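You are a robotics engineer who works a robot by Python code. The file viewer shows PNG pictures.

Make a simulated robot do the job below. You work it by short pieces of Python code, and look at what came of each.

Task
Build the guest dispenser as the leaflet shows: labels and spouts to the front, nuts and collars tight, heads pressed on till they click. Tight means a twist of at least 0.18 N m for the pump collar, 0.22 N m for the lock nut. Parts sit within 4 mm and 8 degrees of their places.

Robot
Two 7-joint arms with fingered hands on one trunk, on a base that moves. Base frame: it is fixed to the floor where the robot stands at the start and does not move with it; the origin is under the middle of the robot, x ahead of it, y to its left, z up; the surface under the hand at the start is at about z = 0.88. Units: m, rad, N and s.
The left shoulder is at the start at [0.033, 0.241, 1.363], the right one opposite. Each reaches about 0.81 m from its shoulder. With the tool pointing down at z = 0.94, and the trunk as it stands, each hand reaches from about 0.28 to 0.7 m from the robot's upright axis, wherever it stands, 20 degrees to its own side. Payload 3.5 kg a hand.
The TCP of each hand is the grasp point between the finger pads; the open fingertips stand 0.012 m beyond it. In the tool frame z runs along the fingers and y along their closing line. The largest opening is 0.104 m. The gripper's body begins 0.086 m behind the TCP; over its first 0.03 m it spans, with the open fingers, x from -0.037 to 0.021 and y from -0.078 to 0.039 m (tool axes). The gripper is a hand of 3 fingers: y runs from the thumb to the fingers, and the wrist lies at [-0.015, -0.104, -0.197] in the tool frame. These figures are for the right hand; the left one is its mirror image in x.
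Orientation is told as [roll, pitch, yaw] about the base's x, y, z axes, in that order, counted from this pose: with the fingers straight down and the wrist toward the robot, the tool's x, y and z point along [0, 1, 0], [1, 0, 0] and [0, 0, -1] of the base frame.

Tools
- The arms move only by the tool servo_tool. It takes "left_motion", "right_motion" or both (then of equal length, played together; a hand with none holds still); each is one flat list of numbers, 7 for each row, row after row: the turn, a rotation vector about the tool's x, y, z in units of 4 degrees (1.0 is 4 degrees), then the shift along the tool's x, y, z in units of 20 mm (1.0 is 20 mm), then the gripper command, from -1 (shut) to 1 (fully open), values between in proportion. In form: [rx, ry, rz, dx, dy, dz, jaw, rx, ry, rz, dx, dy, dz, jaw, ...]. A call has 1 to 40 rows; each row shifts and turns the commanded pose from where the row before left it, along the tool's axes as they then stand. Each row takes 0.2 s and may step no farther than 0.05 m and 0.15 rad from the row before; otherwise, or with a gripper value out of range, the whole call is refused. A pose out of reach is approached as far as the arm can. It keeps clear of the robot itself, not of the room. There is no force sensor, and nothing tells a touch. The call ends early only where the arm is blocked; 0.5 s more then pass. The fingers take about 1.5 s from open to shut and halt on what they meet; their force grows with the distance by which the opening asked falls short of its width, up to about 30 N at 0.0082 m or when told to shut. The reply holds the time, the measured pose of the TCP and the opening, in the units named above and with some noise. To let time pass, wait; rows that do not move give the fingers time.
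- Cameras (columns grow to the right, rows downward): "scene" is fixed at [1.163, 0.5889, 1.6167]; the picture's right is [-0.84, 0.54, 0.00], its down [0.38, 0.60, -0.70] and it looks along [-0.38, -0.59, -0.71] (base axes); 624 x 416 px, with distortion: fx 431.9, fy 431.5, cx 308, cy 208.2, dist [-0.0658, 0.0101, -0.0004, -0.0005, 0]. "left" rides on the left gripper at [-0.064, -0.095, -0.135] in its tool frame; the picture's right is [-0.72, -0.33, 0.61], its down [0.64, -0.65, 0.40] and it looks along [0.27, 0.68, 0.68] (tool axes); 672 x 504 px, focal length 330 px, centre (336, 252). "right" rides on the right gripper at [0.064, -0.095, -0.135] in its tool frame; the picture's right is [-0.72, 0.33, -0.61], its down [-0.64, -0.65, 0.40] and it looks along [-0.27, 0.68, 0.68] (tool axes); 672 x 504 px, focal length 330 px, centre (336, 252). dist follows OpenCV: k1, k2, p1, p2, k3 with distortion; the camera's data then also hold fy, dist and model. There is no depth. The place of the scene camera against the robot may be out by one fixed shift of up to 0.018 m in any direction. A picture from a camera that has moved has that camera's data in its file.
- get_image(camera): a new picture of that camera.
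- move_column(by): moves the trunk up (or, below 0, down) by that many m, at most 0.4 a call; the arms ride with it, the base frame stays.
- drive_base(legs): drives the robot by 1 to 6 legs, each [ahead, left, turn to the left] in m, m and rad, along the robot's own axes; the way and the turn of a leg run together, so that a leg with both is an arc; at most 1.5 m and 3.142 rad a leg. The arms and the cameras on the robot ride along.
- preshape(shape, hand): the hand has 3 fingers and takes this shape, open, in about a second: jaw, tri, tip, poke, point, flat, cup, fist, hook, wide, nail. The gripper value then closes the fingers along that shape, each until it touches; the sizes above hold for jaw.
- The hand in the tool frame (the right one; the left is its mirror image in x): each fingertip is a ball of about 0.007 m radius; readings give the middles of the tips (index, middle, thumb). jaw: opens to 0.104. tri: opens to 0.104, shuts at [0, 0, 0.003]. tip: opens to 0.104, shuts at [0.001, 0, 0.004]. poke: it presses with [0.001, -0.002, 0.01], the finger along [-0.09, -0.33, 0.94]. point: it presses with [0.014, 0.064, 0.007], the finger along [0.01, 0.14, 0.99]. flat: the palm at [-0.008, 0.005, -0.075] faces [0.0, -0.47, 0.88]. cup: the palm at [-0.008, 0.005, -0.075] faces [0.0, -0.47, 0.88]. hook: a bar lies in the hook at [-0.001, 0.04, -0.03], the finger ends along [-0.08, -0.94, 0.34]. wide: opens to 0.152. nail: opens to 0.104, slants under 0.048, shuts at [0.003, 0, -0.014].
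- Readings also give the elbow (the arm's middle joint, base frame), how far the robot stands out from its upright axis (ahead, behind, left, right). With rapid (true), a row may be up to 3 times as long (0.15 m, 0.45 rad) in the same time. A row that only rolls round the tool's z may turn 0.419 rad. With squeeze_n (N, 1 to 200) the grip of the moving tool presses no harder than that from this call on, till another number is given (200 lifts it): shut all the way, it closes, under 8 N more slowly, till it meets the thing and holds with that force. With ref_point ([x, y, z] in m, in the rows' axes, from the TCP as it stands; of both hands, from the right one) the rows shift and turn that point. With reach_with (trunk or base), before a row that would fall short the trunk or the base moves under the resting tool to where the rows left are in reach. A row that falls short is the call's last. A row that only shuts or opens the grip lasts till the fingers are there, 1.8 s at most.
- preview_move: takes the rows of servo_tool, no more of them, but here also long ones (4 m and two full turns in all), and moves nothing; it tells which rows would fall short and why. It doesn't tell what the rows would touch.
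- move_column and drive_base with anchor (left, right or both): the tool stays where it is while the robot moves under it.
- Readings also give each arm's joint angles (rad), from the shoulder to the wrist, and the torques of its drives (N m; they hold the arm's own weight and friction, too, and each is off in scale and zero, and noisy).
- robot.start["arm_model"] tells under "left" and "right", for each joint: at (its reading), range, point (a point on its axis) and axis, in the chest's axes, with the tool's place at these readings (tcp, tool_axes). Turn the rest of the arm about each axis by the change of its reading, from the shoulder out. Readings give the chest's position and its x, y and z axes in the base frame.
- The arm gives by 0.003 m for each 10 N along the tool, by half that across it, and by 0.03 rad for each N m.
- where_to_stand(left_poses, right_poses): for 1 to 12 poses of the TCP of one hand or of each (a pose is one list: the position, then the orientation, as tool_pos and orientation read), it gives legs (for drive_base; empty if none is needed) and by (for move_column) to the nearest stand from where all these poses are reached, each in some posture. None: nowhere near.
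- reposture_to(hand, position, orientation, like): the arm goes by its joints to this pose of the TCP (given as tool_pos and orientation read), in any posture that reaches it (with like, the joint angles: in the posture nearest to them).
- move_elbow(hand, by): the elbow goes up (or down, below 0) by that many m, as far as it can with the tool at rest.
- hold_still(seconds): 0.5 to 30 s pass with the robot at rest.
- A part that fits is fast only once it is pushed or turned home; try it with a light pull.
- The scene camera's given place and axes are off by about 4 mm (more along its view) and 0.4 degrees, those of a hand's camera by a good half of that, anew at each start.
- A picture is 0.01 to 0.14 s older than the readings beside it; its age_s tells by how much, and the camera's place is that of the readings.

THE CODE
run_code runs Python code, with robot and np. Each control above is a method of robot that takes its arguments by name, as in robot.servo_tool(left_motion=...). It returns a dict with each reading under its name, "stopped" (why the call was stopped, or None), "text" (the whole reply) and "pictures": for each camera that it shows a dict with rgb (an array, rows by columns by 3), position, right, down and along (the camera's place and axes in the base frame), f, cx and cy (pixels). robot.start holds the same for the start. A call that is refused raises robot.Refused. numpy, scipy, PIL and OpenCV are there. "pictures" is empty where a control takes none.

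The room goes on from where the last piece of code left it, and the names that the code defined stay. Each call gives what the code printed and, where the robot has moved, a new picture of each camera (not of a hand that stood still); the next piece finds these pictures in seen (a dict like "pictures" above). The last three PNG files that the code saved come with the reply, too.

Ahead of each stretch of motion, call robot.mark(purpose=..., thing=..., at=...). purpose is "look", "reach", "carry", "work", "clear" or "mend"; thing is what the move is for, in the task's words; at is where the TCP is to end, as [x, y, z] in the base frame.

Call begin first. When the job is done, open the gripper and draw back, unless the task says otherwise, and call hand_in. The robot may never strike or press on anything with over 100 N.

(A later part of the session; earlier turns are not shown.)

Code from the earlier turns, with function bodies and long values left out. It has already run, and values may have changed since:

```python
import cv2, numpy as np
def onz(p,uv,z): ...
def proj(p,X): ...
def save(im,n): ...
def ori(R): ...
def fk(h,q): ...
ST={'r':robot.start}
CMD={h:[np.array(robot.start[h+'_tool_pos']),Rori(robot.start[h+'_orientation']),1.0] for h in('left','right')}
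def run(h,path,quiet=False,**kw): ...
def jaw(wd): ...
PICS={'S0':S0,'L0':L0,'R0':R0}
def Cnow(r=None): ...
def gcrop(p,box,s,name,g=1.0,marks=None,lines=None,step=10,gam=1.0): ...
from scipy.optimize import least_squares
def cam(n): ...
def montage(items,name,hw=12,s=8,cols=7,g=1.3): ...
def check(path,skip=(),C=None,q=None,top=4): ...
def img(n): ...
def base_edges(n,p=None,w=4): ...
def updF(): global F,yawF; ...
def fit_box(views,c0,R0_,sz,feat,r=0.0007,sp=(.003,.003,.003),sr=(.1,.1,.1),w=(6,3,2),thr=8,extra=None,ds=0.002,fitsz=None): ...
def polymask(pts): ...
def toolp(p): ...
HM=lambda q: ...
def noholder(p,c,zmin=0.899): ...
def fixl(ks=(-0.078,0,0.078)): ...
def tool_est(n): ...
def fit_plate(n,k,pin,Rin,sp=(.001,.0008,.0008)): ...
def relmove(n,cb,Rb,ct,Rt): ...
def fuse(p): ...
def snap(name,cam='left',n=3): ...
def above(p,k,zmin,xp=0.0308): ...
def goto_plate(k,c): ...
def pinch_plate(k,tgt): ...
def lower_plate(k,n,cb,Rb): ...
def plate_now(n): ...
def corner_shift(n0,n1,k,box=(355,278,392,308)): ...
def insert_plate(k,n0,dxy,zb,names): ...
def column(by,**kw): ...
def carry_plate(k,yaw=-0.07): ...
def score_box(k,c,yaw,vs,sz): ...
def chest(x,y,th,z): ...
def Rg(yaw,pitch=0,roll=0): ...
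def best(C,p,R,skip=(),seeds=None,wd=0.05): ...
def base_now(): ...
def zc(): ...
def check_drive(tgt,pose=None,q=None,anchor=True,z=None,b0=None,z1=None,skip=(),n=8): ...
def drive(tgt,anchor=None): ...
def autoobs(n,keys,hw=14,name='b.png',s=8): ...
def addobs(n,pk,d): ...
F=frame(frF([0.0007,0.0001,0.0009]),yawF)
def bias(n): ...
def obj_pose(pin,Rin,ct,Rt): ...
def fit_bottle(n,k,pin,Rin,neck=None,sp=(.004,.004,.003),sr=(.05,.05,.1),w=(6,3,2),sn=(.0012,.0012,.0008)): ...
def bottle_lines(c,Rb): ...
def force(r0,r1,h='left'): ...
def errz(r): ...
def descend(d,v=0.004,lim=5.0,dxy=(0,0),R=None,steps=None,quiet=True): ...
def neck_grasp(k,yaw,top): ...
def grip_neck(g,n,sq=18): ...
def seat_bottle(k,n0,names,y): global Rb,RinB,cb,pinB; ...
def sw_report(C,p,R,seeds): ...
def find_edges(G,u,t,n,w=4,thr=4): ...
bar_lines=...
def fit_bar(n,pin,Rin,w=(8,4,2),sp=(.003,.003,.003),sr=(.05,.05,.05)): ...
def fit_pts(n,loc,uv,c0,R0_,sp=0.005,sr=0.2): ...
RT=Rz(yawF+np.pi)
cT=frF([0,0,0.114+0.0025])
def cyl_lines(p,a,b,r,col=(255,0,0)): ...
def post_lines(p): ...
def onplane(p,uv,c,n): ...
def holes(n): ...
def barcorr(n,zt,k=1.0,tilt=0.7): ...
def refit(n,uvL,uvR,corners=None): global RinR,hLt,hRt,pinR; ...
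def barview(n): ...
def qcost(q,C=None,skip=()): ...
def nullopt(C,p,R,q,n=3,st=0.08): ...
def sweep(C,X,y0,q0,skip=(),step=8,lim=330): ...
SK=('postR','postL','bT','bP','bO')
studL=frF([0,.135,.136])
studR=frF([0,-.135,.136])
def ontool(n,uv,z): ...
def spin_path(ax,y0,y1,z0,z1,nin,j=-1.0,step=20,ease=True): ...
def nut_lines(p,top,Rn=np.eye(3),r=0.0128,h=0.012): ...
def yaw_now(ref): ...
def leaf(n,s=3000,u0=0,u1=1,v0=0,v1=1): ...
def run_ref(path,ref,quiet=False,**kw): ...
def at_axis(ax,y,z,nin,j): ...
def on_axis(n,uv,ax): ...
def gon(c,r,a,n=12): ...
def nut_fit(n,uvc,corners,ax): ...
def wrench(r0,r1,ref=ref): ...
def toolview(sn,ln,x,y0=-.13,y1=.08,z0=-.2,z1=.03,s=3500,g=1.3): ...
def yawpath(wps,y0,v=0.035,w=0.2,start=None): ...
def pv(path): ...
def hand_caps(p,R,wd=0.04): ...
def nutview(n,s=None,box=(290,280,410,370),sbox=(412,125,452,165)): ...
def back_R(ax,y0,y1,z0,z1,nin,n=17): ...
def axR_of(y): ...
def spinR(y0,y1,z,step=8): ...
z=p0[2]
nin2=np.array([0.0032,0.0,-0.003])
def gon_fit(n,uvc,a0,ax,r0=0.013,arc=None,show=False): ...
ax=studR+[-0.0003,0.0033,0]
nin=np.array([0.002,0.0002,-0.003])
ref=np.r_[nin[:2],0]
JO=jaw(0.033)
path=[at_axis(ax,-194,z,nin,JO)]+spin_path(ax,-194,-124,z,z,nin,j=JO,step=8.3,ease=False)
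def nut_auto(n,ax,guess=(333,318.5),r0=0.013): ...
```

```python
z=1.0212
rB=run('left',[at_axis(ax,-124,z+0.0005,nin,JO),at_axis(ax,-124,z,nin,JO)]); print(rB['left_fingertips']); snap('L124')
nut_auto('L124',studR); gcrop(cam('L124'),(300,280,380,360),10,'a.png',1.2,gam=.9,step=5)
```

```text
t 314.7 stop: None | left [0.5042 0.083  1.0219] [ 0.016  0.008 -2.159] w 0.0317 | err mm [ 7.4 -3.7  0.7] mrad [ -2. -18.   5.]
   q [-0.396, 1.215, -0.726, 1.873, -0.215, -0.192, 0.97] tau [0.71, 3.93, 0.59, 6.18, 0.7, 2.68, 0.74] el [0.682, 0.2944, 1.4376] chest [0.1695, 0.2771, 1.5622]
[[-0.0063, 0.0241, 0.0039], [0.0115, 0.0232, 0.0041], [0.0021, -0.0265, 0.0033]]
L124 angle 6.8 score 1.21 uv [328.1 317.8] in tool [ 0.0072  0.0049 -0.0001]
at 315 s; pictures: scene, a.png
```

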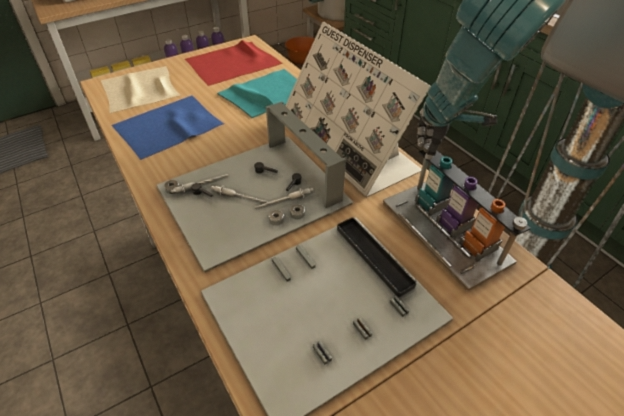

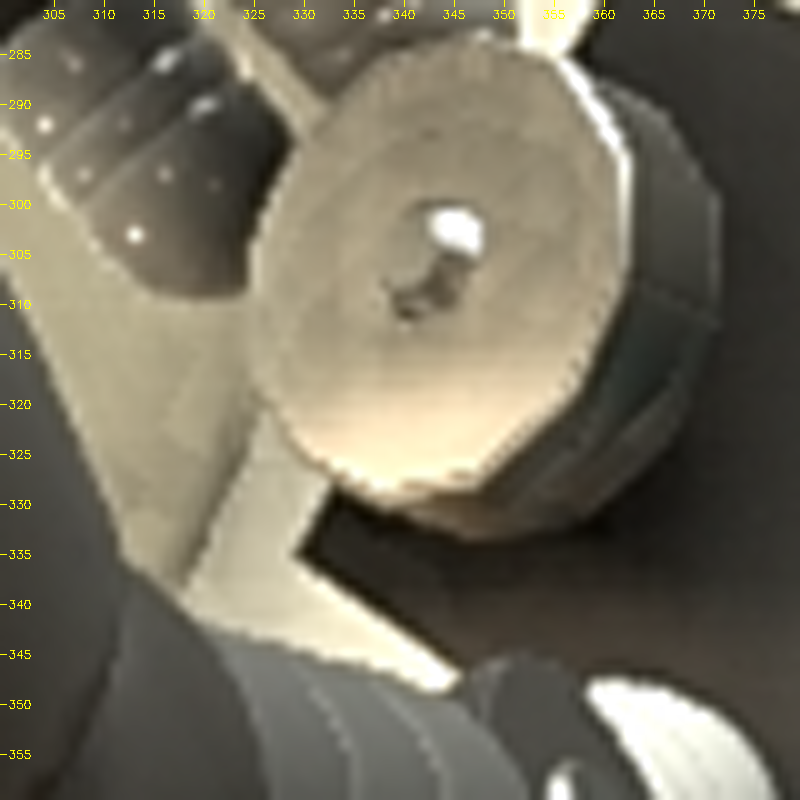

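```python
GD=[([-0.855,0.904,1.534,0.583,1.621,-1.499,-1.59],[-5.91,8.35,3.24,2.34,0.62,0.01,0.08],1.258),([-0.801,0.908,1.492,0.525,1.607,-1.48,-1.649],[-5.58,9.08,3.01,2.34,0.63,0.01,0.09],1.258),
([-0.677,0.131,1.285,1.129,1.473,-1.147,-1.714],[-7.88,4.39,3.13,2.98,0.48,0.07,0.14],1.5),([-0.611,0.182,1.279,0.935,1.489,-1.115,-1.854],[-6.81,4.83,2.92,2.85,0.45,-0.05,0.13],1.5),
([-1.148,-0.239,0.637,1.723,1.766,-0.604,-1.77],[-9.41,-0.66,2.92,2.33,0.48,-0.18,0.05],1.6),([-1.162,0.883,-0.264,1.553,2.871,-0.426,-2.944],[-6.48,2.51,0.44,1.04,-0.01,-0.61,0.09],1.6),
([0.009,0.843,-2.037,1.803,-0.297,-1.686,-3.007],[-2.38,4.91,-1.68,2.72,0.0,-0.41,0.09],1.6),([-1.124,0.908,-0.244,1.562,2.477,-0.463,-2.714],[-5.44,2.86,0.19,1.21,0.06,-0.4,0.03],1.6),
([-0.284,0.949,-1.306,1.904,0.25,-1.494,-2.69],[-0.91,5.02,0.46,1.95,-0.33,0.2,0.08],1.6),([-0.735,1.271,0.147,0.901,2.133,-0.347,-0.482],[1.32,10.31,4.25,-1.44,0.11,0.54,0.05],1.6),
([-0.494,0.981,0.618,0.911,1.398,-0.665,-0.387],[0.7,11.56,4.19,1.49,0.28,0.75,0.03],1.37),([-0.353,0.935,0.546,0.782,1.421,-0.621,-0.529],[0.75,12.62,3.77,1.96,0.28,0.6,0.1],1.37),
([-0.393,0.237,-0.257,1.899,-0.49,-1.679,1.911],[1.11,1.66,0.82,3.85,-0.48,0.06,0.09],1.56),([-0.71,0.23,-0.195,2.044,-0.576,-1.522,1.946],[-2.69,0.99,0.67,3.99,-0.55,-0.07,0.08],1.56),
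([0.724,1.255,-1.909,1.696,-0.442,0.23,0.981],[4.1,6.89,2.67,1.2,0.19,0.56,0.05],1.56),([0.906,1.152,-2.033,1.588,-0.789,0.538,1.016],[6.45,4.9,2.7,1.25,0.27,0.47,0.12],1.56),
([0.569,1.281,-1.756,1.724,-0.375,0.164,0.965],[3.48,6.83,2.77,1.29,0.17,0.6,0.03],1.56),([0.962,1.105,-2.072,1.559,-0.895,0.658,0.962],[6.52,5.07,2.59,1.0,0.22,0.43,0.11],1.56),
([0.525,0.515,-0.309,2.379,0.475,-2.0,0.635],[8.74,2.33,3.14,2.13,-0.29,0.66,0.11],1.363),([-0.396,0.223,-0.244,1.894,-0.504,-1.669,1.901],[1.11,0.73,0.66,3.75,-0.56,-0.05,0.12],1.56),
([0.929,1.126,-2.04,1.567,-0.867,0.628,0.972],[6.16,5.14,2.75,1.05,0.29,0.39,0.09],1.56),([-0.733,0.23,-0.195,2.046,-0.585,-1.508,1.96],[-3.2,0.63,0.62,4.16,-0.63,0.02,0.12],1.56)]
def gfeat(q,zz):
    t,R,P,A=fk('left',np.array(q)); up=chest(0,0,0,zz)[1].T@[0,0,9.81]; cols=[]
    for X,nj in((P[3],3),(P[5],5),(P[6],6)): cols.append(np.r_[[A[j]@np.cross(X-P[j],up) if j<nj else 0 for j in range(7)]])
    for k in range(3): cols.append(A@np.cross(R[:,k],up)*0.1)
    return np.array(cols).T
SDT=np.array([.5,.5,.3,.3,.08,.1,.035]); GF=[gfeat(q,zz) for q,_,zz in GD]
sg=least_squares(lambda x:np.r_[np.concatenate([((G@x[:6])*x[13:]+x[6:13]-d[1])/SDT for G,d in zip(GF,GD)]),(x[13:]-1)/0.05],np.r_[np.ones(6),np.zeros(7),np.ones(7)]); GX=sg.x
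print(np.round(GX,2),'rms',np.round(sg.fun[:-7].reshape(-1,7).std(0)*SDT,2))
def tau_ext(r): return (np.array(r['left_joint torques'])-GX[6:13])/GX[13:]-gfeat(r['left_joint angles'],r['chest position'][2])@GX[:6]
def load(r,ref=(0,0,0),pm=(.12,.12,1.0),quiet=False):
    """load that the hand puts on things (force; moment at ref), base axes"""
    q=np.array(r['left_joint angles']); t,R,P,A=fk('left',q); X=t+R@np.array(ref); J=np.c_[np.cross(A,X-P),A]; C=Cnow(r); w=1/SDT; pr=1/np.r_[20,20,20,pm]
    H=(J*w[:,None]).T@(J*w[:,None])+np.diag(pr**2); x=np.linalg.solve(H,(J*w[:,None]).T@(tau_ext(r)*w)); chi=(((J@x-tau_ext(r))*w)**2).sum()
    Fw,Mw=C[1]@x[:3],C[1]@x[3:]
    if not quiet: print('  load F',np.round(Fw,1),'M',np.round(Mw,2),'chi2',round(chi,1),'sdMz',round(float(np.sqrt(np.linalg.inv(H)[5,5])),2))
    return Fw,Mw,chi
print(tau_ext(rB))
for nm,p in(('thumb tip',(0,-.025,.008)),('index tip',(-.006,.02,.003)),('mid PIP',(.015,.055,-.033)),('knuckle',(.03,.033,-.09)),('body',(.04,-.03,-.125))):
    print(nm,end=''); load(rB,p,(1e-3,1e-3,1e-3))
load(rB,(0,0,0),(2,2,2))
snap('S76','scene',6); save(np.hstack([gcrop(cam(n),(380,60,480,180),7,None,1.3,gam=.8,step=10) for n in('S76','S66')]),'a.png')
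gcrop(cam('L124'),(0,0,672,504),2,'b.png',1.3,gam=.8,step=50,lines=[np.array([[0.4747,0.027,1.1449],[0.6248,0.0246,0.881]])])
```

```text
[  2.47 -30.28  31.94  -0.14 -10.05  -8.24  -0.04  -0.6    0.16  -0.2   -0.02   0.16   0.     1.03   0.99   0.99   0.98   1.01   1.     0.99] rms [0.38 0.34 0.24 0.24 0.1  0.15 0.04]
[-0.6871 -3.7837 -2.105   3.9219  0.78    2.269   0.7195]
thumb tip  load F [-10.    2.7   1.9] M [0. 0. 0.] chi2 15.5 sdMz 0.0
index tip  load F [-10.1   2.6   2.4] M [0. 0. 0.] chi2 189.5 sdMz 0.0
mid PIP  load F [-7.2  0.4  1.1] M [0. 0. 0.] chi2 852.6 sdMz 0.0
knuckle  load F [-4.4  0.4  0.3] M [0. 0. 0.] chi2 1176.3 sdMz 0.0
body  load F [-12.8  -3.6 -16.8] M [0. 0. 0.] chi2 911.9 sdMz 0.0
  load F [-7.4  1.3  0.1] M [ 0.24  0.8  -0.05] chi2 0.7 sdMz 0.24
at 315 s; pictures: a.png, b.png
```

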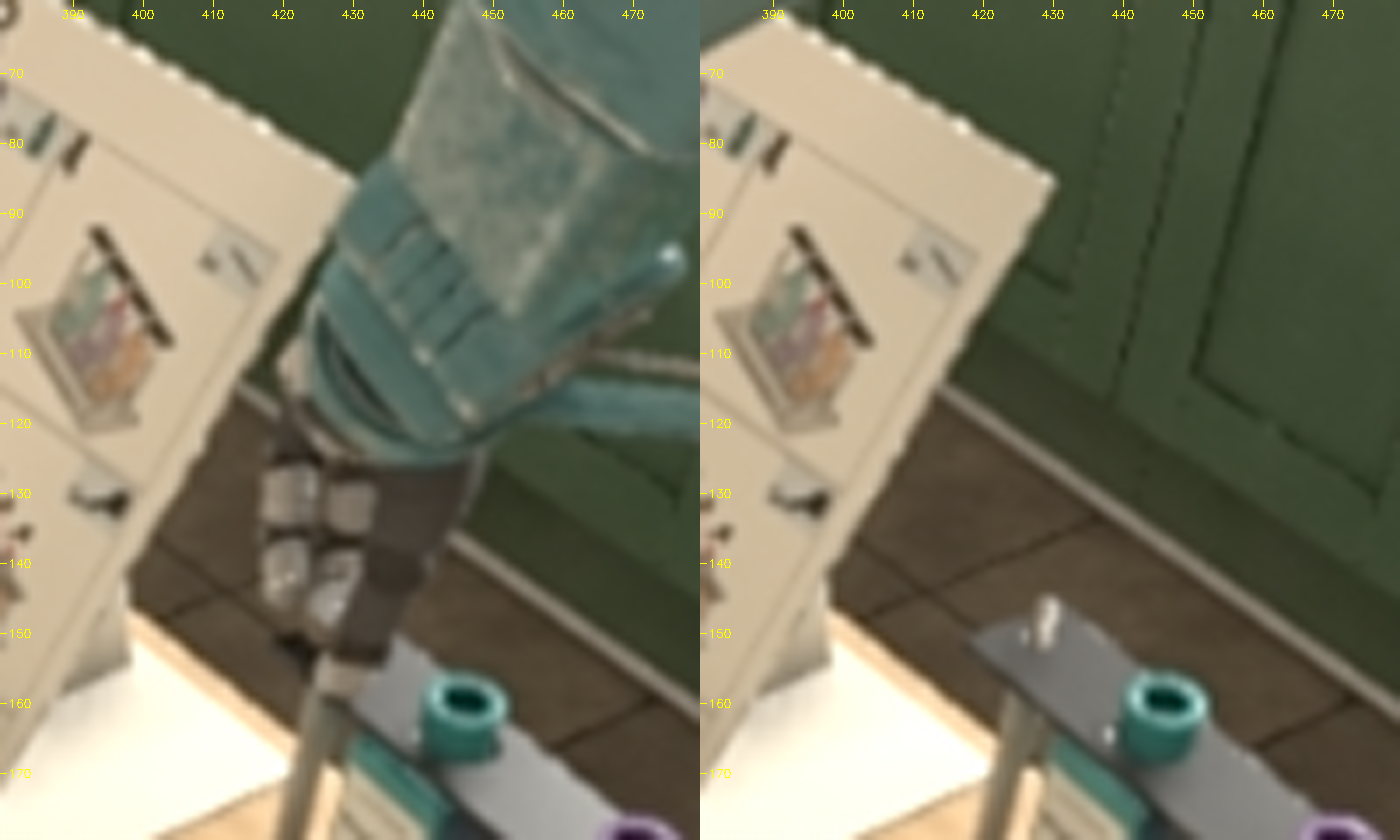

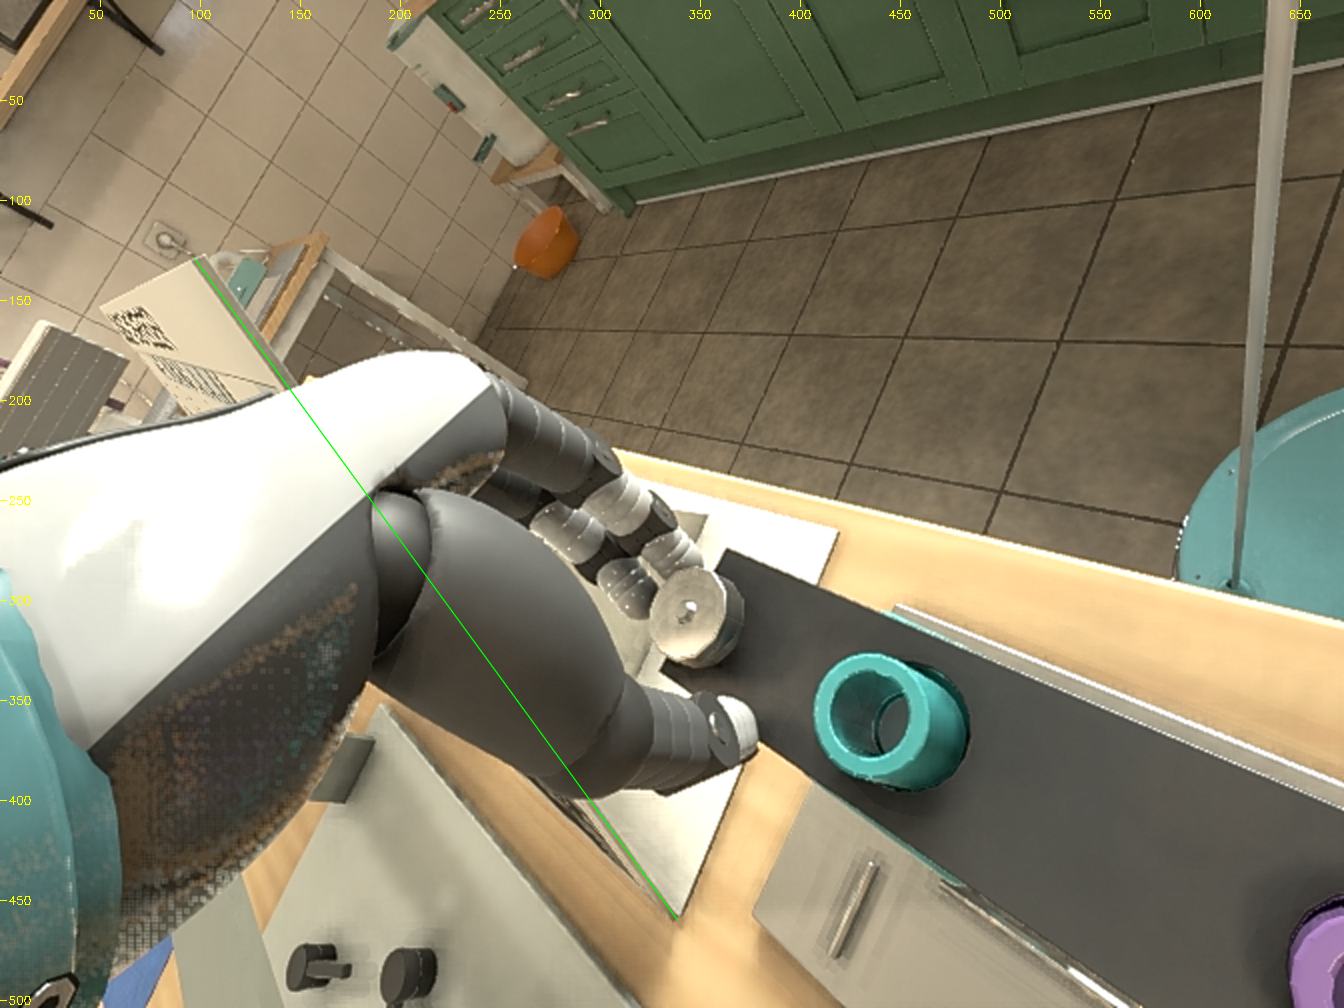

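```python
p0,R0_,_=CMD['left']
robot.mark(purpose='mend',thing='lock nut (thumb nail caught on the bar)',at=list(p0+[0,0,0.004]))
r=run('left',[(p0+[0.006,0,-0.001],R0_,jaw(0.041)),(p0+[0.006,0,0.003],R0_,jaw(0.041)),(p0+[0.005,0,0.007],R0_,jaw(0.041))]); print(r['left_fingertips']); load(r,(0,-.028,.008),(1e-3,)*3)
snap('L125'); gcrop(cam('L125'),(280,270,420,400),6,'a.png',1.3,gam=.8,step=10,lines=bar_lines(cT,RT))
```

```text
t 315.9 stop: None | left [0.5017 0.0849 1.0298] [ 0.004  0.003 -2.158] w 0.0404 | err mm [-0.1 -1.8  1.6] mrad [ 0. -5.  6.]
   q [-0.422, 1.234, -0.702, 1.897, -0.216, -0.187, 0.991] tau [1.61, 7.73, 2.5, 2.36, -0.05, 0.57, 0.13] el [0.6874, 0.2991, 1.4441] chest [0.1677, 0.2781, 1.5612]
[[-0.0055, 0.0268, 0.003], [0.011, 0.0271, 0.0049], [-0.0012, -0.0281, 0.0024]]
  load F [-0.3  0.3  0.4] M [0. 0. 0.] chi2 2.5 sdMz 0.0
at 316 s; pictures: scene, left, a.png
```

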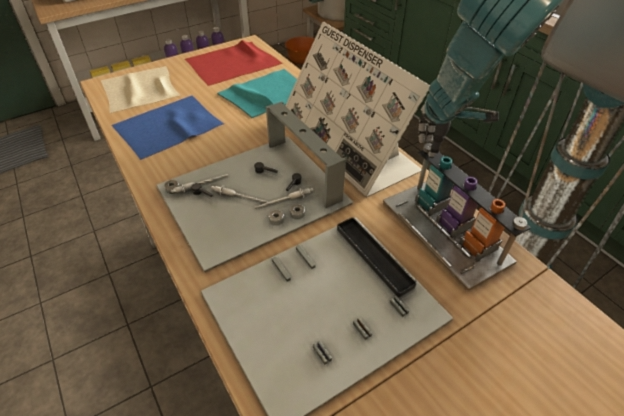

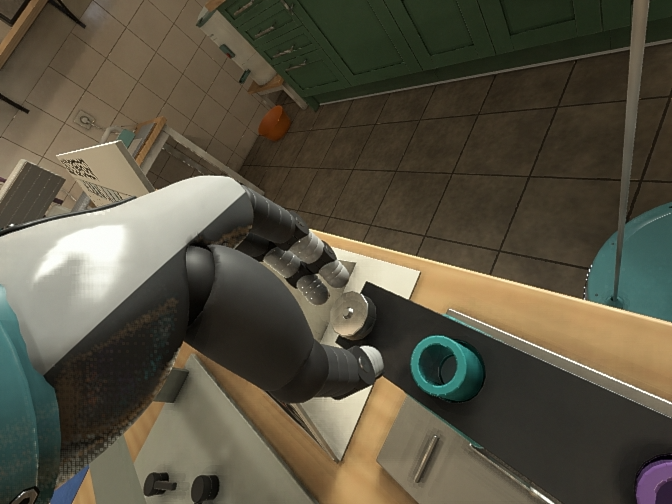

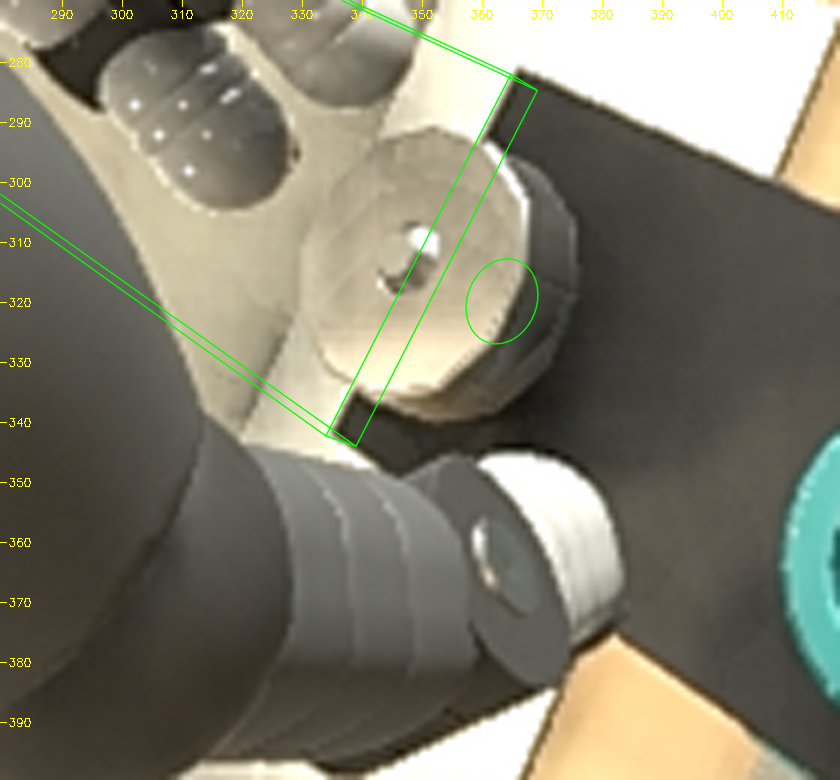

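```python
z=1.0218; ax=studR+[-0.0003,0.0026,0]
robot.mark(purpose='reach',thing='lock nut',at=list(studR-[0,0,0.002]))
rB=run('left',[at_axis(ax,-124,1.027,nin,jaw(0.036)),at_axis(ax,-124,z,nin,jaw(0.034))]); print(rB['left_fingertips']); load(rB,ref); snap('L126')
def nut_auto(n,ax,r0=0.013,zt=0.1335,guess=None):
    g=proj(cam(n),np.r_[ax[:2],F[0][2]+zt]) if guess is None else guess; best_=None
    for du,dv in((0,0),(1.5,0),(-1.5,0),(0,1.5),(0,-1.5)):
        for a in(0,10,20):
            try: r=gon_fit(n,[g[0]+du,g[1]+dv],a,ax,r0)
            except Exception: continue
            sc=(r[1]*r[2]+(60-r[2])*1.5)/60+abs(r[3][3]-r0)*500
            if best_ is None or sc<best_[0]: best_=(sc,r,on_axis(n,[g[0]+du,g[1]+dv],ax)+[r[3][0],r[3][1],0])
    uv=proj(cam(n),best_[2]); t,R=toolp(cam(n)); X=onz(cam(n),uv,F[0][2]+zt)
    print(n,'angle',round(best_[1][0],1),'score',round(best_[0],2),'uv',np.round(uv,1),'in tool',R.T@(X-t)); return best_[1][0],R.T@(X-t)
nut_auto('L125',studR); nut_auto('L126',studR); gcrop(cam('L126'),(300,280,380,360),10,'a.png',1.2,gam=.9,step=5)
```

```text
t 316.8 stop: None | left [0.4975 0.0822 1.0227] [ 0.004  0.003 -2.16 ] w 0.0338 | err mm [ 0.7 -3.8  0.9] mrad [ 0. -5.  4.]
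   q [-0.384, 1.208, -0.738, 1.878, -0.206, -0.192, 0.97] tau [1.52, 7.69, 2.89, 2.45, -0.04, 0.53, 0.11] el [0.6815, 0.2948, 1.4359] chest [0.1678, 0.2782, 1.5612]
[[-0.0055, 0.0238, 0.0042], [0.0112, 0.0238, 0.0037], [0.0001, -0.0229, 0.0028]]
  load F [ 0.2 -0.1  0.7] M [-0.    0.02  0.04] chi2 0.2 sdMz 0.08
L125 angle 12.9 score 0.78 uv [348.3 312.1] in tool [-0.0018  0.0048  0.0075]
L126 angle 15.2 score 0.77 uv [337.3 317.8] in tool [0.002  0.0011 0.    ]
at 317 s; pictures: scene, left, a.png
```

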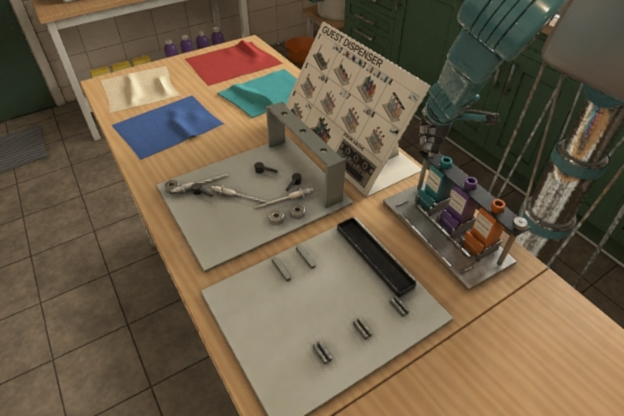

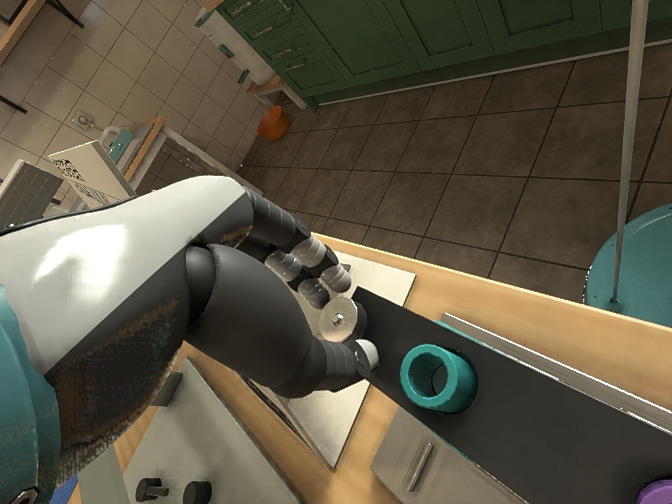

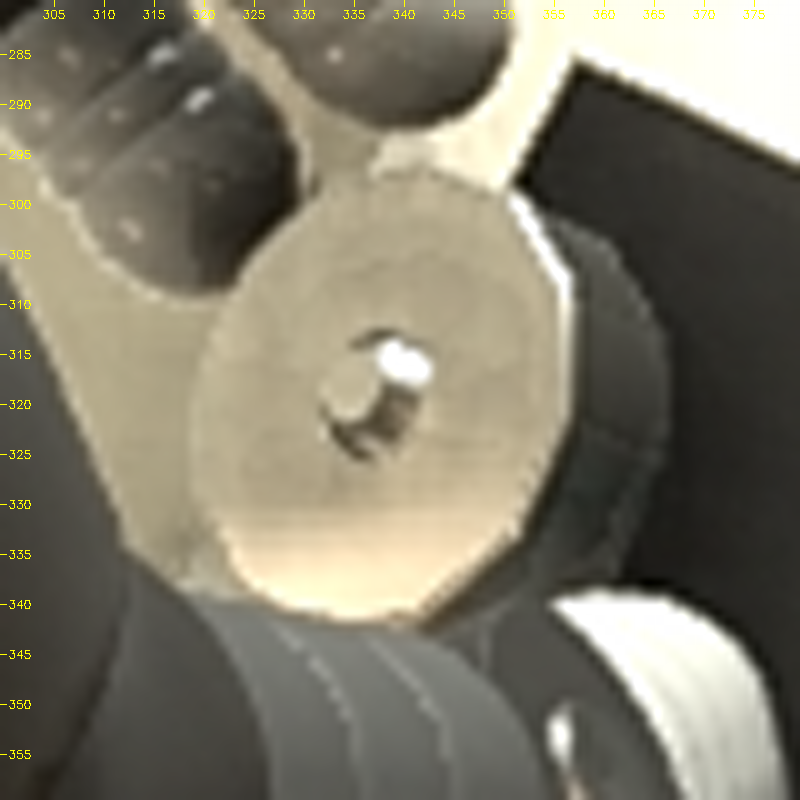

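```python
robot.mark(purpose='work',thing='lock nut',at=list(studR-[0,0,0.003]))
z=1.0213; JG=jaw(0.014); ax=studR+[-0.0005,0.0031,0]
rA=run('left',[at_axis(ax,-124,z,nin,JG)]+spin_path(ax,-124,-161,z,z,nin,j=JG,step=7.5,ease=False),squeeze_n=22); print(rA['left_fingertips']); load(rA,ref); snap('L127')
nut_auto('L127',studR); gcrop(cam('L127'),(300,280,380,360),10,'a.png',1.2,gam=.9,step=5)
```

```text
t 319.2 stop: None | left [0.4982 0.0848 1.0207] [ 0.002 -0.002 -2.8  ] w 0.0178 | err mm [ 0.6 -2.4 -0.6] mrad [-3.  1. 10.]
   q [0.723, 1.271, -1.922, 1.716, -0.307, 0.204, 0.867] tau [5.84, 5.31, 3.19, 1.68, 0.08, 0.45, 0.06] el [0.6884, 0.2, 1.4686] chest [0.1678, 0.2785, 1.5612]
[[-0.0057, 0.0144, 0.0034], [0.0122, 0.0155, 0.0032], [-0.0016, -0.0159, 0.0021]]
  load F [-1.4 -2.1 -1.4] M [ 0.03 -0.02 -0.01] chi2 2.6 sdMz 0.08
L127 angle 17.7 score 0.97 uv [336.3 317.9] in tool [ 0.0022  0.0008 -0.0008]
at 319 s; pictures: scene, left, a.png
```

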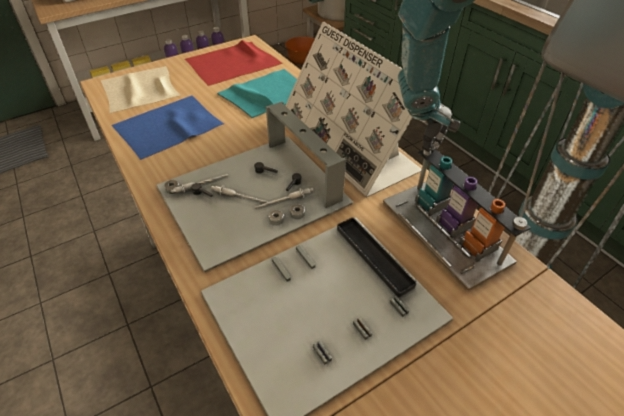

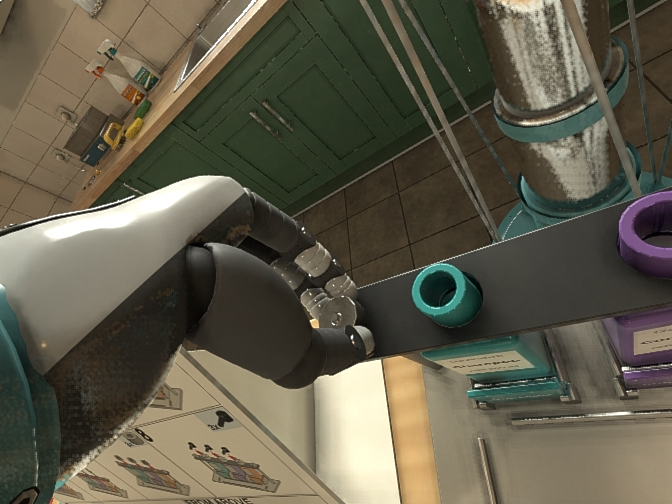

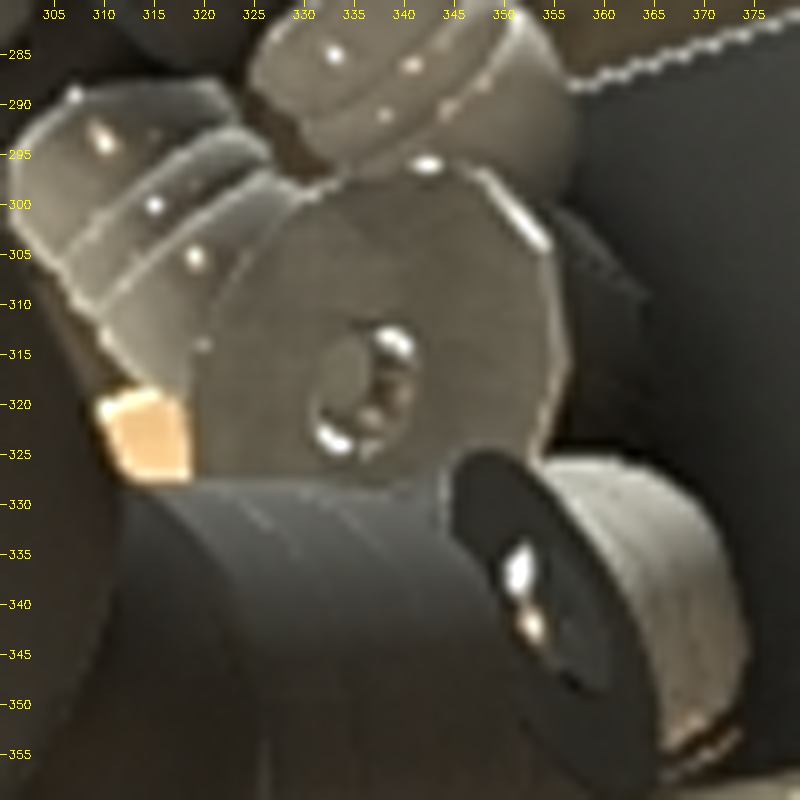

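```python
import inspect
print(CMD['left'][0], ori(CMD['left'][1]), CMD['left'][2])
print(ST['r']['text'])
```

```text
[0.4976 0.0872 1.0213] [ 0.    0.   -2.81] -0.7307692307692307
time_s: 319.2
left_tool_pos: [0.4982, 0.0848, 1.0207]
left_orientation: [0.002, -0.002, -2.8]
left_grip_width: 0.0178
left_shape: jaw
left_fingertips: [[-0.0057, 0.0144, 0.0034], [0.0122, 0.0155, 0.0032], [-0.0016, -0.0159, 0.0021]]
left_joint angles: [0.723, 1.271, -1.922, 1.716, -0.307, 0.204, 0.867]
left_joint torques: [5.84, 5.31, 3.19, 1.68, 0.08, 0.45, 0.06]
left_elbow: [0.6884, 0.2, 1.4686]
right_tool_pos: [-0.184, -0.1877, 1.3975]
right_orientation: [-0.005, -0.42, -1.802]
right_grip_width: 0.1038
right_shape: jaw
right_fingertips: [[0.0051, 0.0595, 0.0032], [-0.0114, 0.0593, 0.0041], [0.0005, -0.0586, 0.0019]]
right_joint angles: [0.297, 0.431, 0.152, 2.334, 0.201, -1.611, 0.305]
right_joint torques: [8.7, 4.64, 1.48, 2.79, -0.1, 0.88, -0.06]
right_elbow: [-0.2014, 0.1461, 1.3079]
left joints allow a turn about the tool's z of: [4.014, -0.175]
trunk travel left (down, up): [-0.655, 0.099]
robot x, y, heading: [0.1671, 0.2763, -1.554]
stands out: [0.526, 0.24, 0.586, 0.436]
chest position: [0.1678, 0.2785, 1.5612]
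chest axes: [[0.0165, -0.9999, -0.0019], [0.9999, 0.0165, -0.0001], [0.0002, -0.0019, 1.0]]
at 319 s; pictures: none, as the robot has not moved
```

```python
print(ax,z,nin,JG,ref)
path=spin_path(ax,-161,-205,z,z,nin,j=JG,step=7.5)
print(pv(path))
robot.mark(purpose='work',thing='right lock nut',at=[float(x) for x in path[-1][0]])
r=run('left',path)
load(r,ref)
print(r['left_fingertips'], 'lag mrad', (r['left_orientation'][2]-ori(CMD['left'][1])[2])%(2*np.pi)*1e3)
snap('L128'); nut_auto('L128',studR)
```

```text
[0.4981 0.0853 1.0247] 1.0213 [ 0.002   0.0002 -0.003 ] -0.7307692307692307 [0.002  0.0002 0.    ]
every row is in reach
t 321.0 stop: None | left [0.5005 0.085  1.0212] [-0.001  0.001  2.71 ] w 0.0181 | err mm [ 1.4 -2.  -0.1] mrad [ 0. -1.  5.]
   q [1.082, 1.075, -2.238, 1.566, -0.787, 0.618, 0.883] tau [7.32, 2.5, 2.55, 1.8, 0.43, 0.75, 0.07] el [0.6653, 0.1312, 1.4682] chest [0.1679, 0.2781, 1.5612]
  load F [-1.9  0.4  0.6] M [ 0.01 -0.02 -0.04] chi2 1.4 sdMz 0.07
[[-0.0069, 0.0143, 0.0035], [0.0106, 0.0161, 0.0032], [-0.0001, -0.0159, 0.0017]] lag mrad 4.739659408788732
L128 angle 1.7 score 0.82 uv [334.8 317.9] in tool [ 0.0027  0.001  -0.0015]
at 321 s; pictures: scene, left
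```

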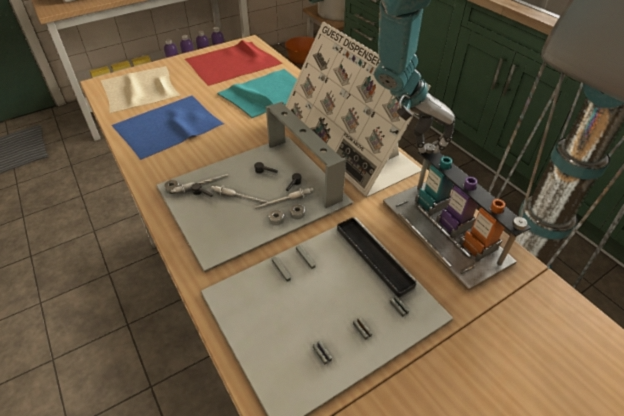

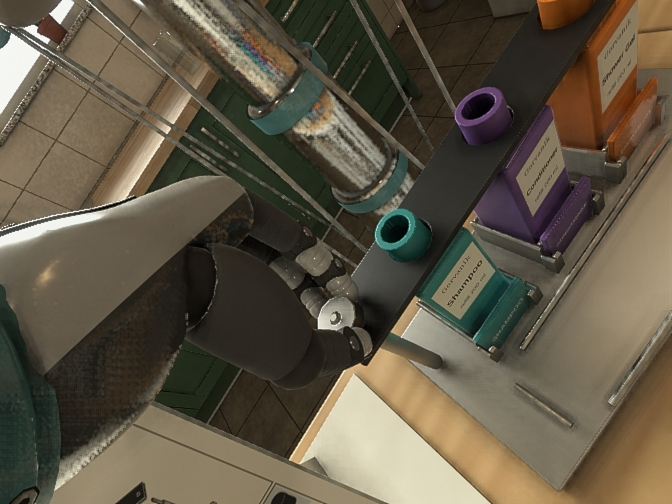

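```python
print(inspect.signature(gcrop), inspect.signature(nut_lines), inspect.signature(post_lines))
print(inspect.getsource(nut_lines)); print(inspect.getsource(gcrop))
snap('S77','scene',6)
gcrop(cam('L128'),(295,280,385,360),10,'a.png')
gcrop(cam('S77'),(405,115,475,185),12,'b.png',gain=1.5)
print([k for k in PICS if k[0]=='L' and int(k[1:].rstrip('abcdefg') or 0)>103])
```

```text
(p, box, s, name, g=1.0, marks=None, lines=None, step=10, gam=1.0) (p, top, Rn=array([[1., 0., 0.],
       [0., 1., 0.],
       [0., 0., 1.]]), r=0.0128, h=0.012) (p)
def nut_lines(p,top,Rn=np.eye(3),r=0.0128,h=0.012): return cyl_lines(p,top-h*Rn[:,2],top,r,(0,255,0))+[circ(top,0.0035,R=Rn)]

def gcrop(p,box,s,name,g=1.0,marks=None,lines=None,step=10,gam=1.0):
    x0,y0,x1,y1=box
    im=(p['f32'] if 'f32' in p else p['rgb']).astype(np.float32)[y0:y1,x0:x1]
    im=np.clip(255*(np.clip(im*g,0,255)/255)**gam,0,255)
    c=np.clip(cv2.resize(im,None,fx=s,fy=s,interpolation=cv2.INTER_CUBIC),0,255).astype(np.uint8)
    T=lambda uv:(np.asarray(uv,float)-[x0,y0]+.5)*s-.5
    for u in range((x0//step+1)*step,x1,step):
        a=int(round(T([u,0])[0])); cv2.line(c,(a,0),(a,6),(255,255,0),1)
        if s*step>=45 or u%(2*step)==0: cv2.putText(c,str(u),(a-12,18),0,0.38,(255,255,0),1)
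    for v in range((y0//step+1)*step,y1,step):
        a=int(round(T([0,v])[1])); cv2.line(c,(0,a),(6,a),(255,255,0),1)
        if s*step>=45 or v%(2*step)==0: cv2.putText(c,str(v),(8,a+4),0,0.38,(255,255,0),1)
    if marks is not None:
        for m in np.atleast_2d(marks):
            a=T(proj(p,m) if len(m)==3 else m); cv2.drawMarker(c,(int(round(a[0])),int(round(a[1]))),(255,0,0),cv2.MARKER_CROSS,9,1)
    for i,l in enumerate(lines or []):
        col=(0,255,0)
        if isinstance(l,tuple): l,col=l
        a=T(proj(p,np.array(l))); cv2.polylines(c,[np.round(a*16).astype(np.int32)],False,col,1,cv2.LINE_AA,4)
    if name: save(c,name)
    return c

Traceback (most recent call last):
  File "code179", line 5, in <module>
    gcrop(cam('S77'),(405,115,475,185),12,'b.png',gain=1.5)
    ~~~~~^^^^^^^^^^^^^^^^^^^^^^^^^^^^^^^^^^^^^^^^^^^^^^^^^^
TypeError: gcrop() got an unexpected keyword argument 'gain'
at 321 s; pictures: a.png
```

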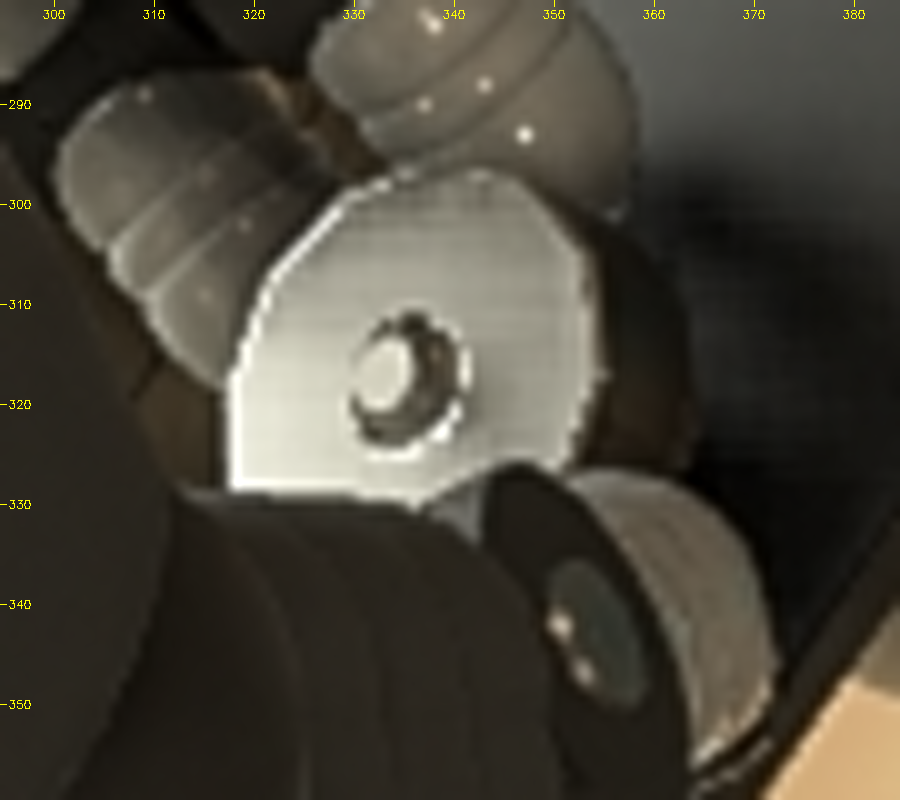

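```python
for k in PICS:
    if k[0]=='L' and 'tool' in PICS[k]:
        try: n=int(''.join(c for c in k[1:] if c.isdigit()))
        except: continue
        if n>=103:
            t,R=toolp(cam(k)); print(k,np.round(t,4),round(np.degrees(ori(R)[2])))
gcrop(cam('S77'),(405,115,475,185),12,'b.png',g=1.5)
```

```text
L103 [0.5043 0.1766 1.0205] 0
L104 [0.4997 0.0807 1.042 ] 0
L105 [0.5001 0.0793 1.0388] 0
L106 [0.5005 0.0795 1.0234] 0
L107 [0.4954 0.0803 1.0222] -55
L108 [0.5014 0.0857 1.0215] 144
L109 [0.4975 0.0775 1.0205] 2
L110 [0.5033 0.087  1.0192] 144
L111 [0.4974 0.0785 1.0198] 2
L112 [0.4903 0.0863 1.0206] -163
L113 [0.4978 0.0832 1.0192] -163
L114 [0.4977 0.0787 1.0196] 170
L115 [0.4975 0.0833 1.0178] 169
L116 [0.4973 0.0842 1.0196] -156
L117 [0.4993 0.0835 1.0191] 173
L118 [0.5008 0.0852 1.0196] 157
L119 [0.5003 0.0859 1.0187] 156
L120 [0.497  0.0869 1.0186] -162
L121 [0.4959 0.0908 1.0185] 160
L122 [0.5004 0.0866 1.0186] 160
L123 [0.5024 0.0831 1.019 ] -124
L124 [0.505  0.0832 1.022 ] -124
L125 [0.5024 0.0847 1.0297] -124
L126 [0.4977 0.083  1.0222] -124
L127 [0.4988 0.0848 1.0214] -160
L128 [0.5008 0.0849 1.0207] 155
at 321 s; pictures: b.png
```

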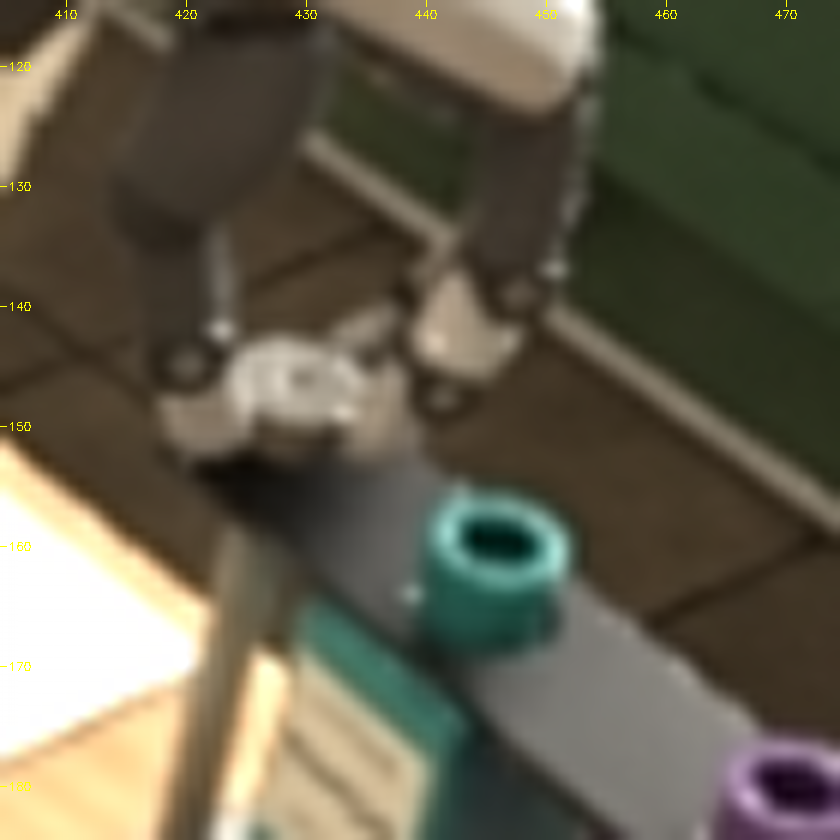

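```python
for k in PICS:
    if k[0]=='L' and 'tool' in PICS[k]:
        try: n=int(''.join(c for c in k[1:] if c.isdigit()))
        except: continue
        if 75<=n<103:
            t,R=toolp(cam(k)); print(k,np.round(t,4),round(np.degrees(ori(R)[2])))
```

```text
L75 [0.7215 0.3607 0.9364] -80
L76 [0.7186 0.3613 0.9019] -80
L77 [0.7205 0.3578 0.9   ] -80
L78 [0.7184 0.3578 0.9992] -80
L79 [0.5152 0.3518 1.0444] -82
L80 [0.5136 0.3521 1.0404] -82
L81 [0.5134 0.3531 1.0274] -82
L82 [0.5131 0.3522 1.0228] -82
L83 [0.5224 0.3543 1.0218] 138
L84 [0.5157 0.3471 1.0223] -18
L85 [0.5149 0.3474 1.0237] -18
L86 [0.5169 0.3565 1.0213] -147
L87 [0.5165 0.3564 1.0208] -147
L88 [0.5227 0.3547 1.0194] 138
L89 [0.5141 0.3454 1.0204] -20
L90 [0.519  0.3556 1.0202] -160
L91 [0.5234 0.3506 1.0199] 95
L92 [0.5187 0.35   1.0203] 51
L93 [0.5193 0.3509 1.02  ] 41
L94 [0.5203 0.3473 1.0194] 40
L95 [0.9484 0.0909 1.1625] -50
L96 [0.9499 0.0898 0.9354] -50
L97 [0.9463 0.0903 0.8998] -50
L98 [0.9456 0.0914 1.0895] -50
L99 [0.4977 0.0729 1.0455] 0
L100 [0.5053 0.1682 1.0226] 0
L101 [0.5053 0.1687 1.0218] 0
L102 [0.5055 0.1773 1.0207] 0
at 321 s; pictures: none, as the robot has not moved
```

```python
items=[]
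for k,a in [('L83',studL),('L88',studL),('L90',studL),('L91',studL),('L92',studL),('L93',studL),('L94',studL),('L108',studR),('L110',studR),('L118',studR),('L122',studR),('L126',studR),('L127',studR),('L128',studR)]:
    uv=proj(cam(k),a-[0,0,0.0025]); items.append(('',k,uv,None))
montage(items,'a.png',hw=16,s=7,cols=7)
```

```text
at 321 s; pictures: a.png
```

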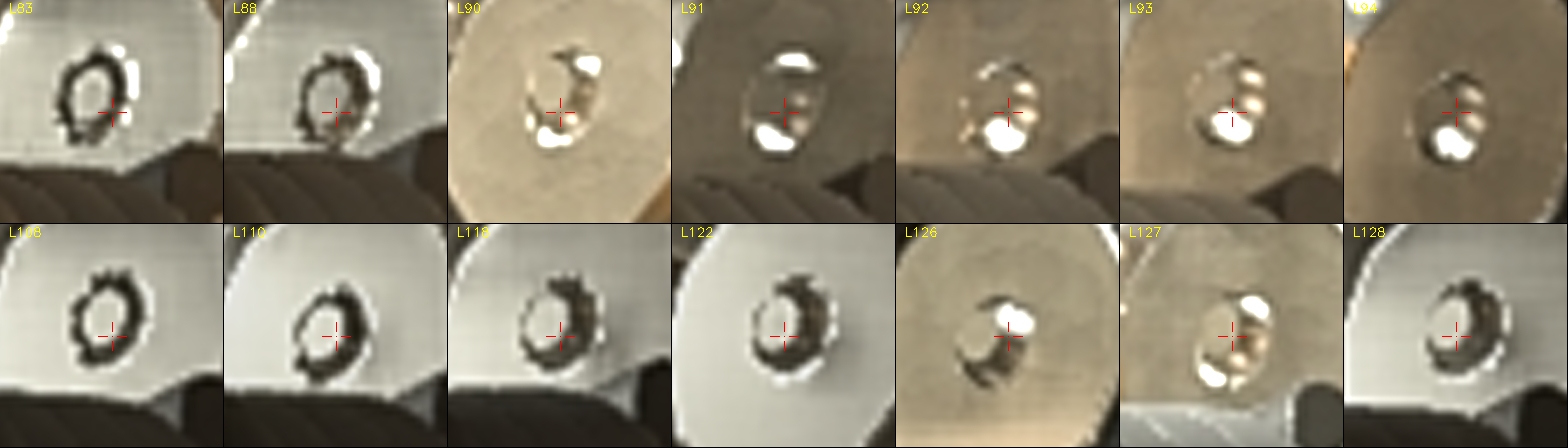

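```python
path=[at_axis(ax,-205,z+0.001,nin,JO)]+spin_path(ax,-205,-124,z+0.0035,z+0.002,nin,j=JO,step=20)+[at_axis(ax,-124,z+0.0005,nin,JO)]
print(pv(path), len(path))
robot.mark(purpose='reach',thing='right lock nut',at=[float(x) for x in path[-1][0]])
r=run('left',path)
load(r,ref)
snap('L129'); nut_auto('L129',studR)
```

```text
every row is in reach 8
t 323.4 stop: None | left [0.4972 0.0831 1.0215] [ 0.001  0.005 -2.159] w 0.0331 | err mm [ 0.6 -3.4 -0.3] mrad [ 4. -4.  5.]
   q [-0.419, 1.196, -0.691, 1.876, -0.103, -0.185, 0.853] tau [0.99, 7.21, 2.79, 2.63, 0.05, 0.51, 0.13] el [0.6819, 0.2984, 1.4366] chest [0.1678, 0.2779, 1.5612]
  load F [-0.1  0.1  0.3] M [-0.   -0.02  0.08] chi2 0.9 sdMz 0.08
L129 angle 28.3 score 0.8 uv [337.5 316.3] in tool [ 0.0015  0.0017 -0.0001]
at 323 s; pictures: scene, left
```

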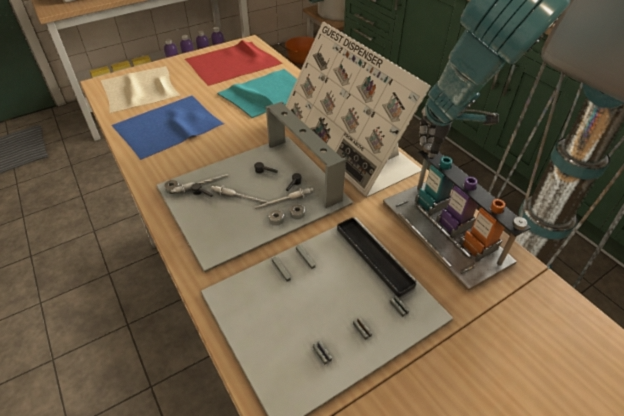

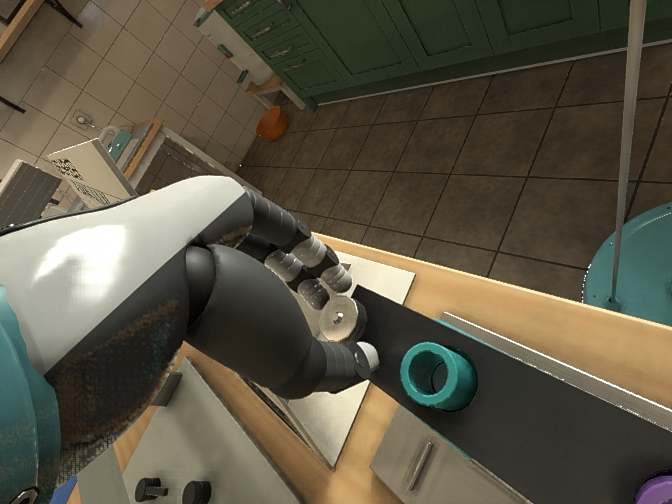

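```python
path=[at_axis(ax,-124,z+0.0005,nin,JG)]+spin_path(ax,-124,-170,z+0.0005,z+0.0003,nin,j=JG,step=7.5)
print(pv(path))
robot.mark(purpose='work',thing='right lock nut',at=[float(x) for x in path[-1][0]])
r=run('left',path)
load(r,ref)
print(r['left_fingertips'], 'lag mrad', (r['left_orientation'][2]-ori(CMD['left'][1])[2])%(2*np.pi)*1e3)
snap('L130'); nut_auto('L130',studR)
```

```text
every row is in reach
t 326.5 stop: None | left [0.4987 0.0833 1.022 ] [ 0.003  0.003 -2.961] w 0.018 | err mm [ 0.7 -4.   0.4] mrad [-2. -3.  6.]
   q [0.885, 1.229, -2.086, 1.679, -0.417, 0.286, 0.901] tau [6.9, 4.62, 3.71, 1.53, 0.25, 0.7, 0.07] el [0.6834, 0.1771, 1.4702] chest [0.1667, 0.2773, 1.5611]
  load F [-0.6 -1.7  3. ] M [ 0.06  0.02 -0.04] chi2 2.2 sdMz 0.07
[[-0.0061, 0.0139, 0.0036], [0.0108, 0.0163, 0.003], [-0.0012, -0.0164, 0.0028]] lag mrad 6.059728390360064
L130 angle 14.0 score 1.02 uv [336.7 318.1] in tool [ 0.0021  0.0008 -0.0005]
at 326 s; pictures: scene, left
```

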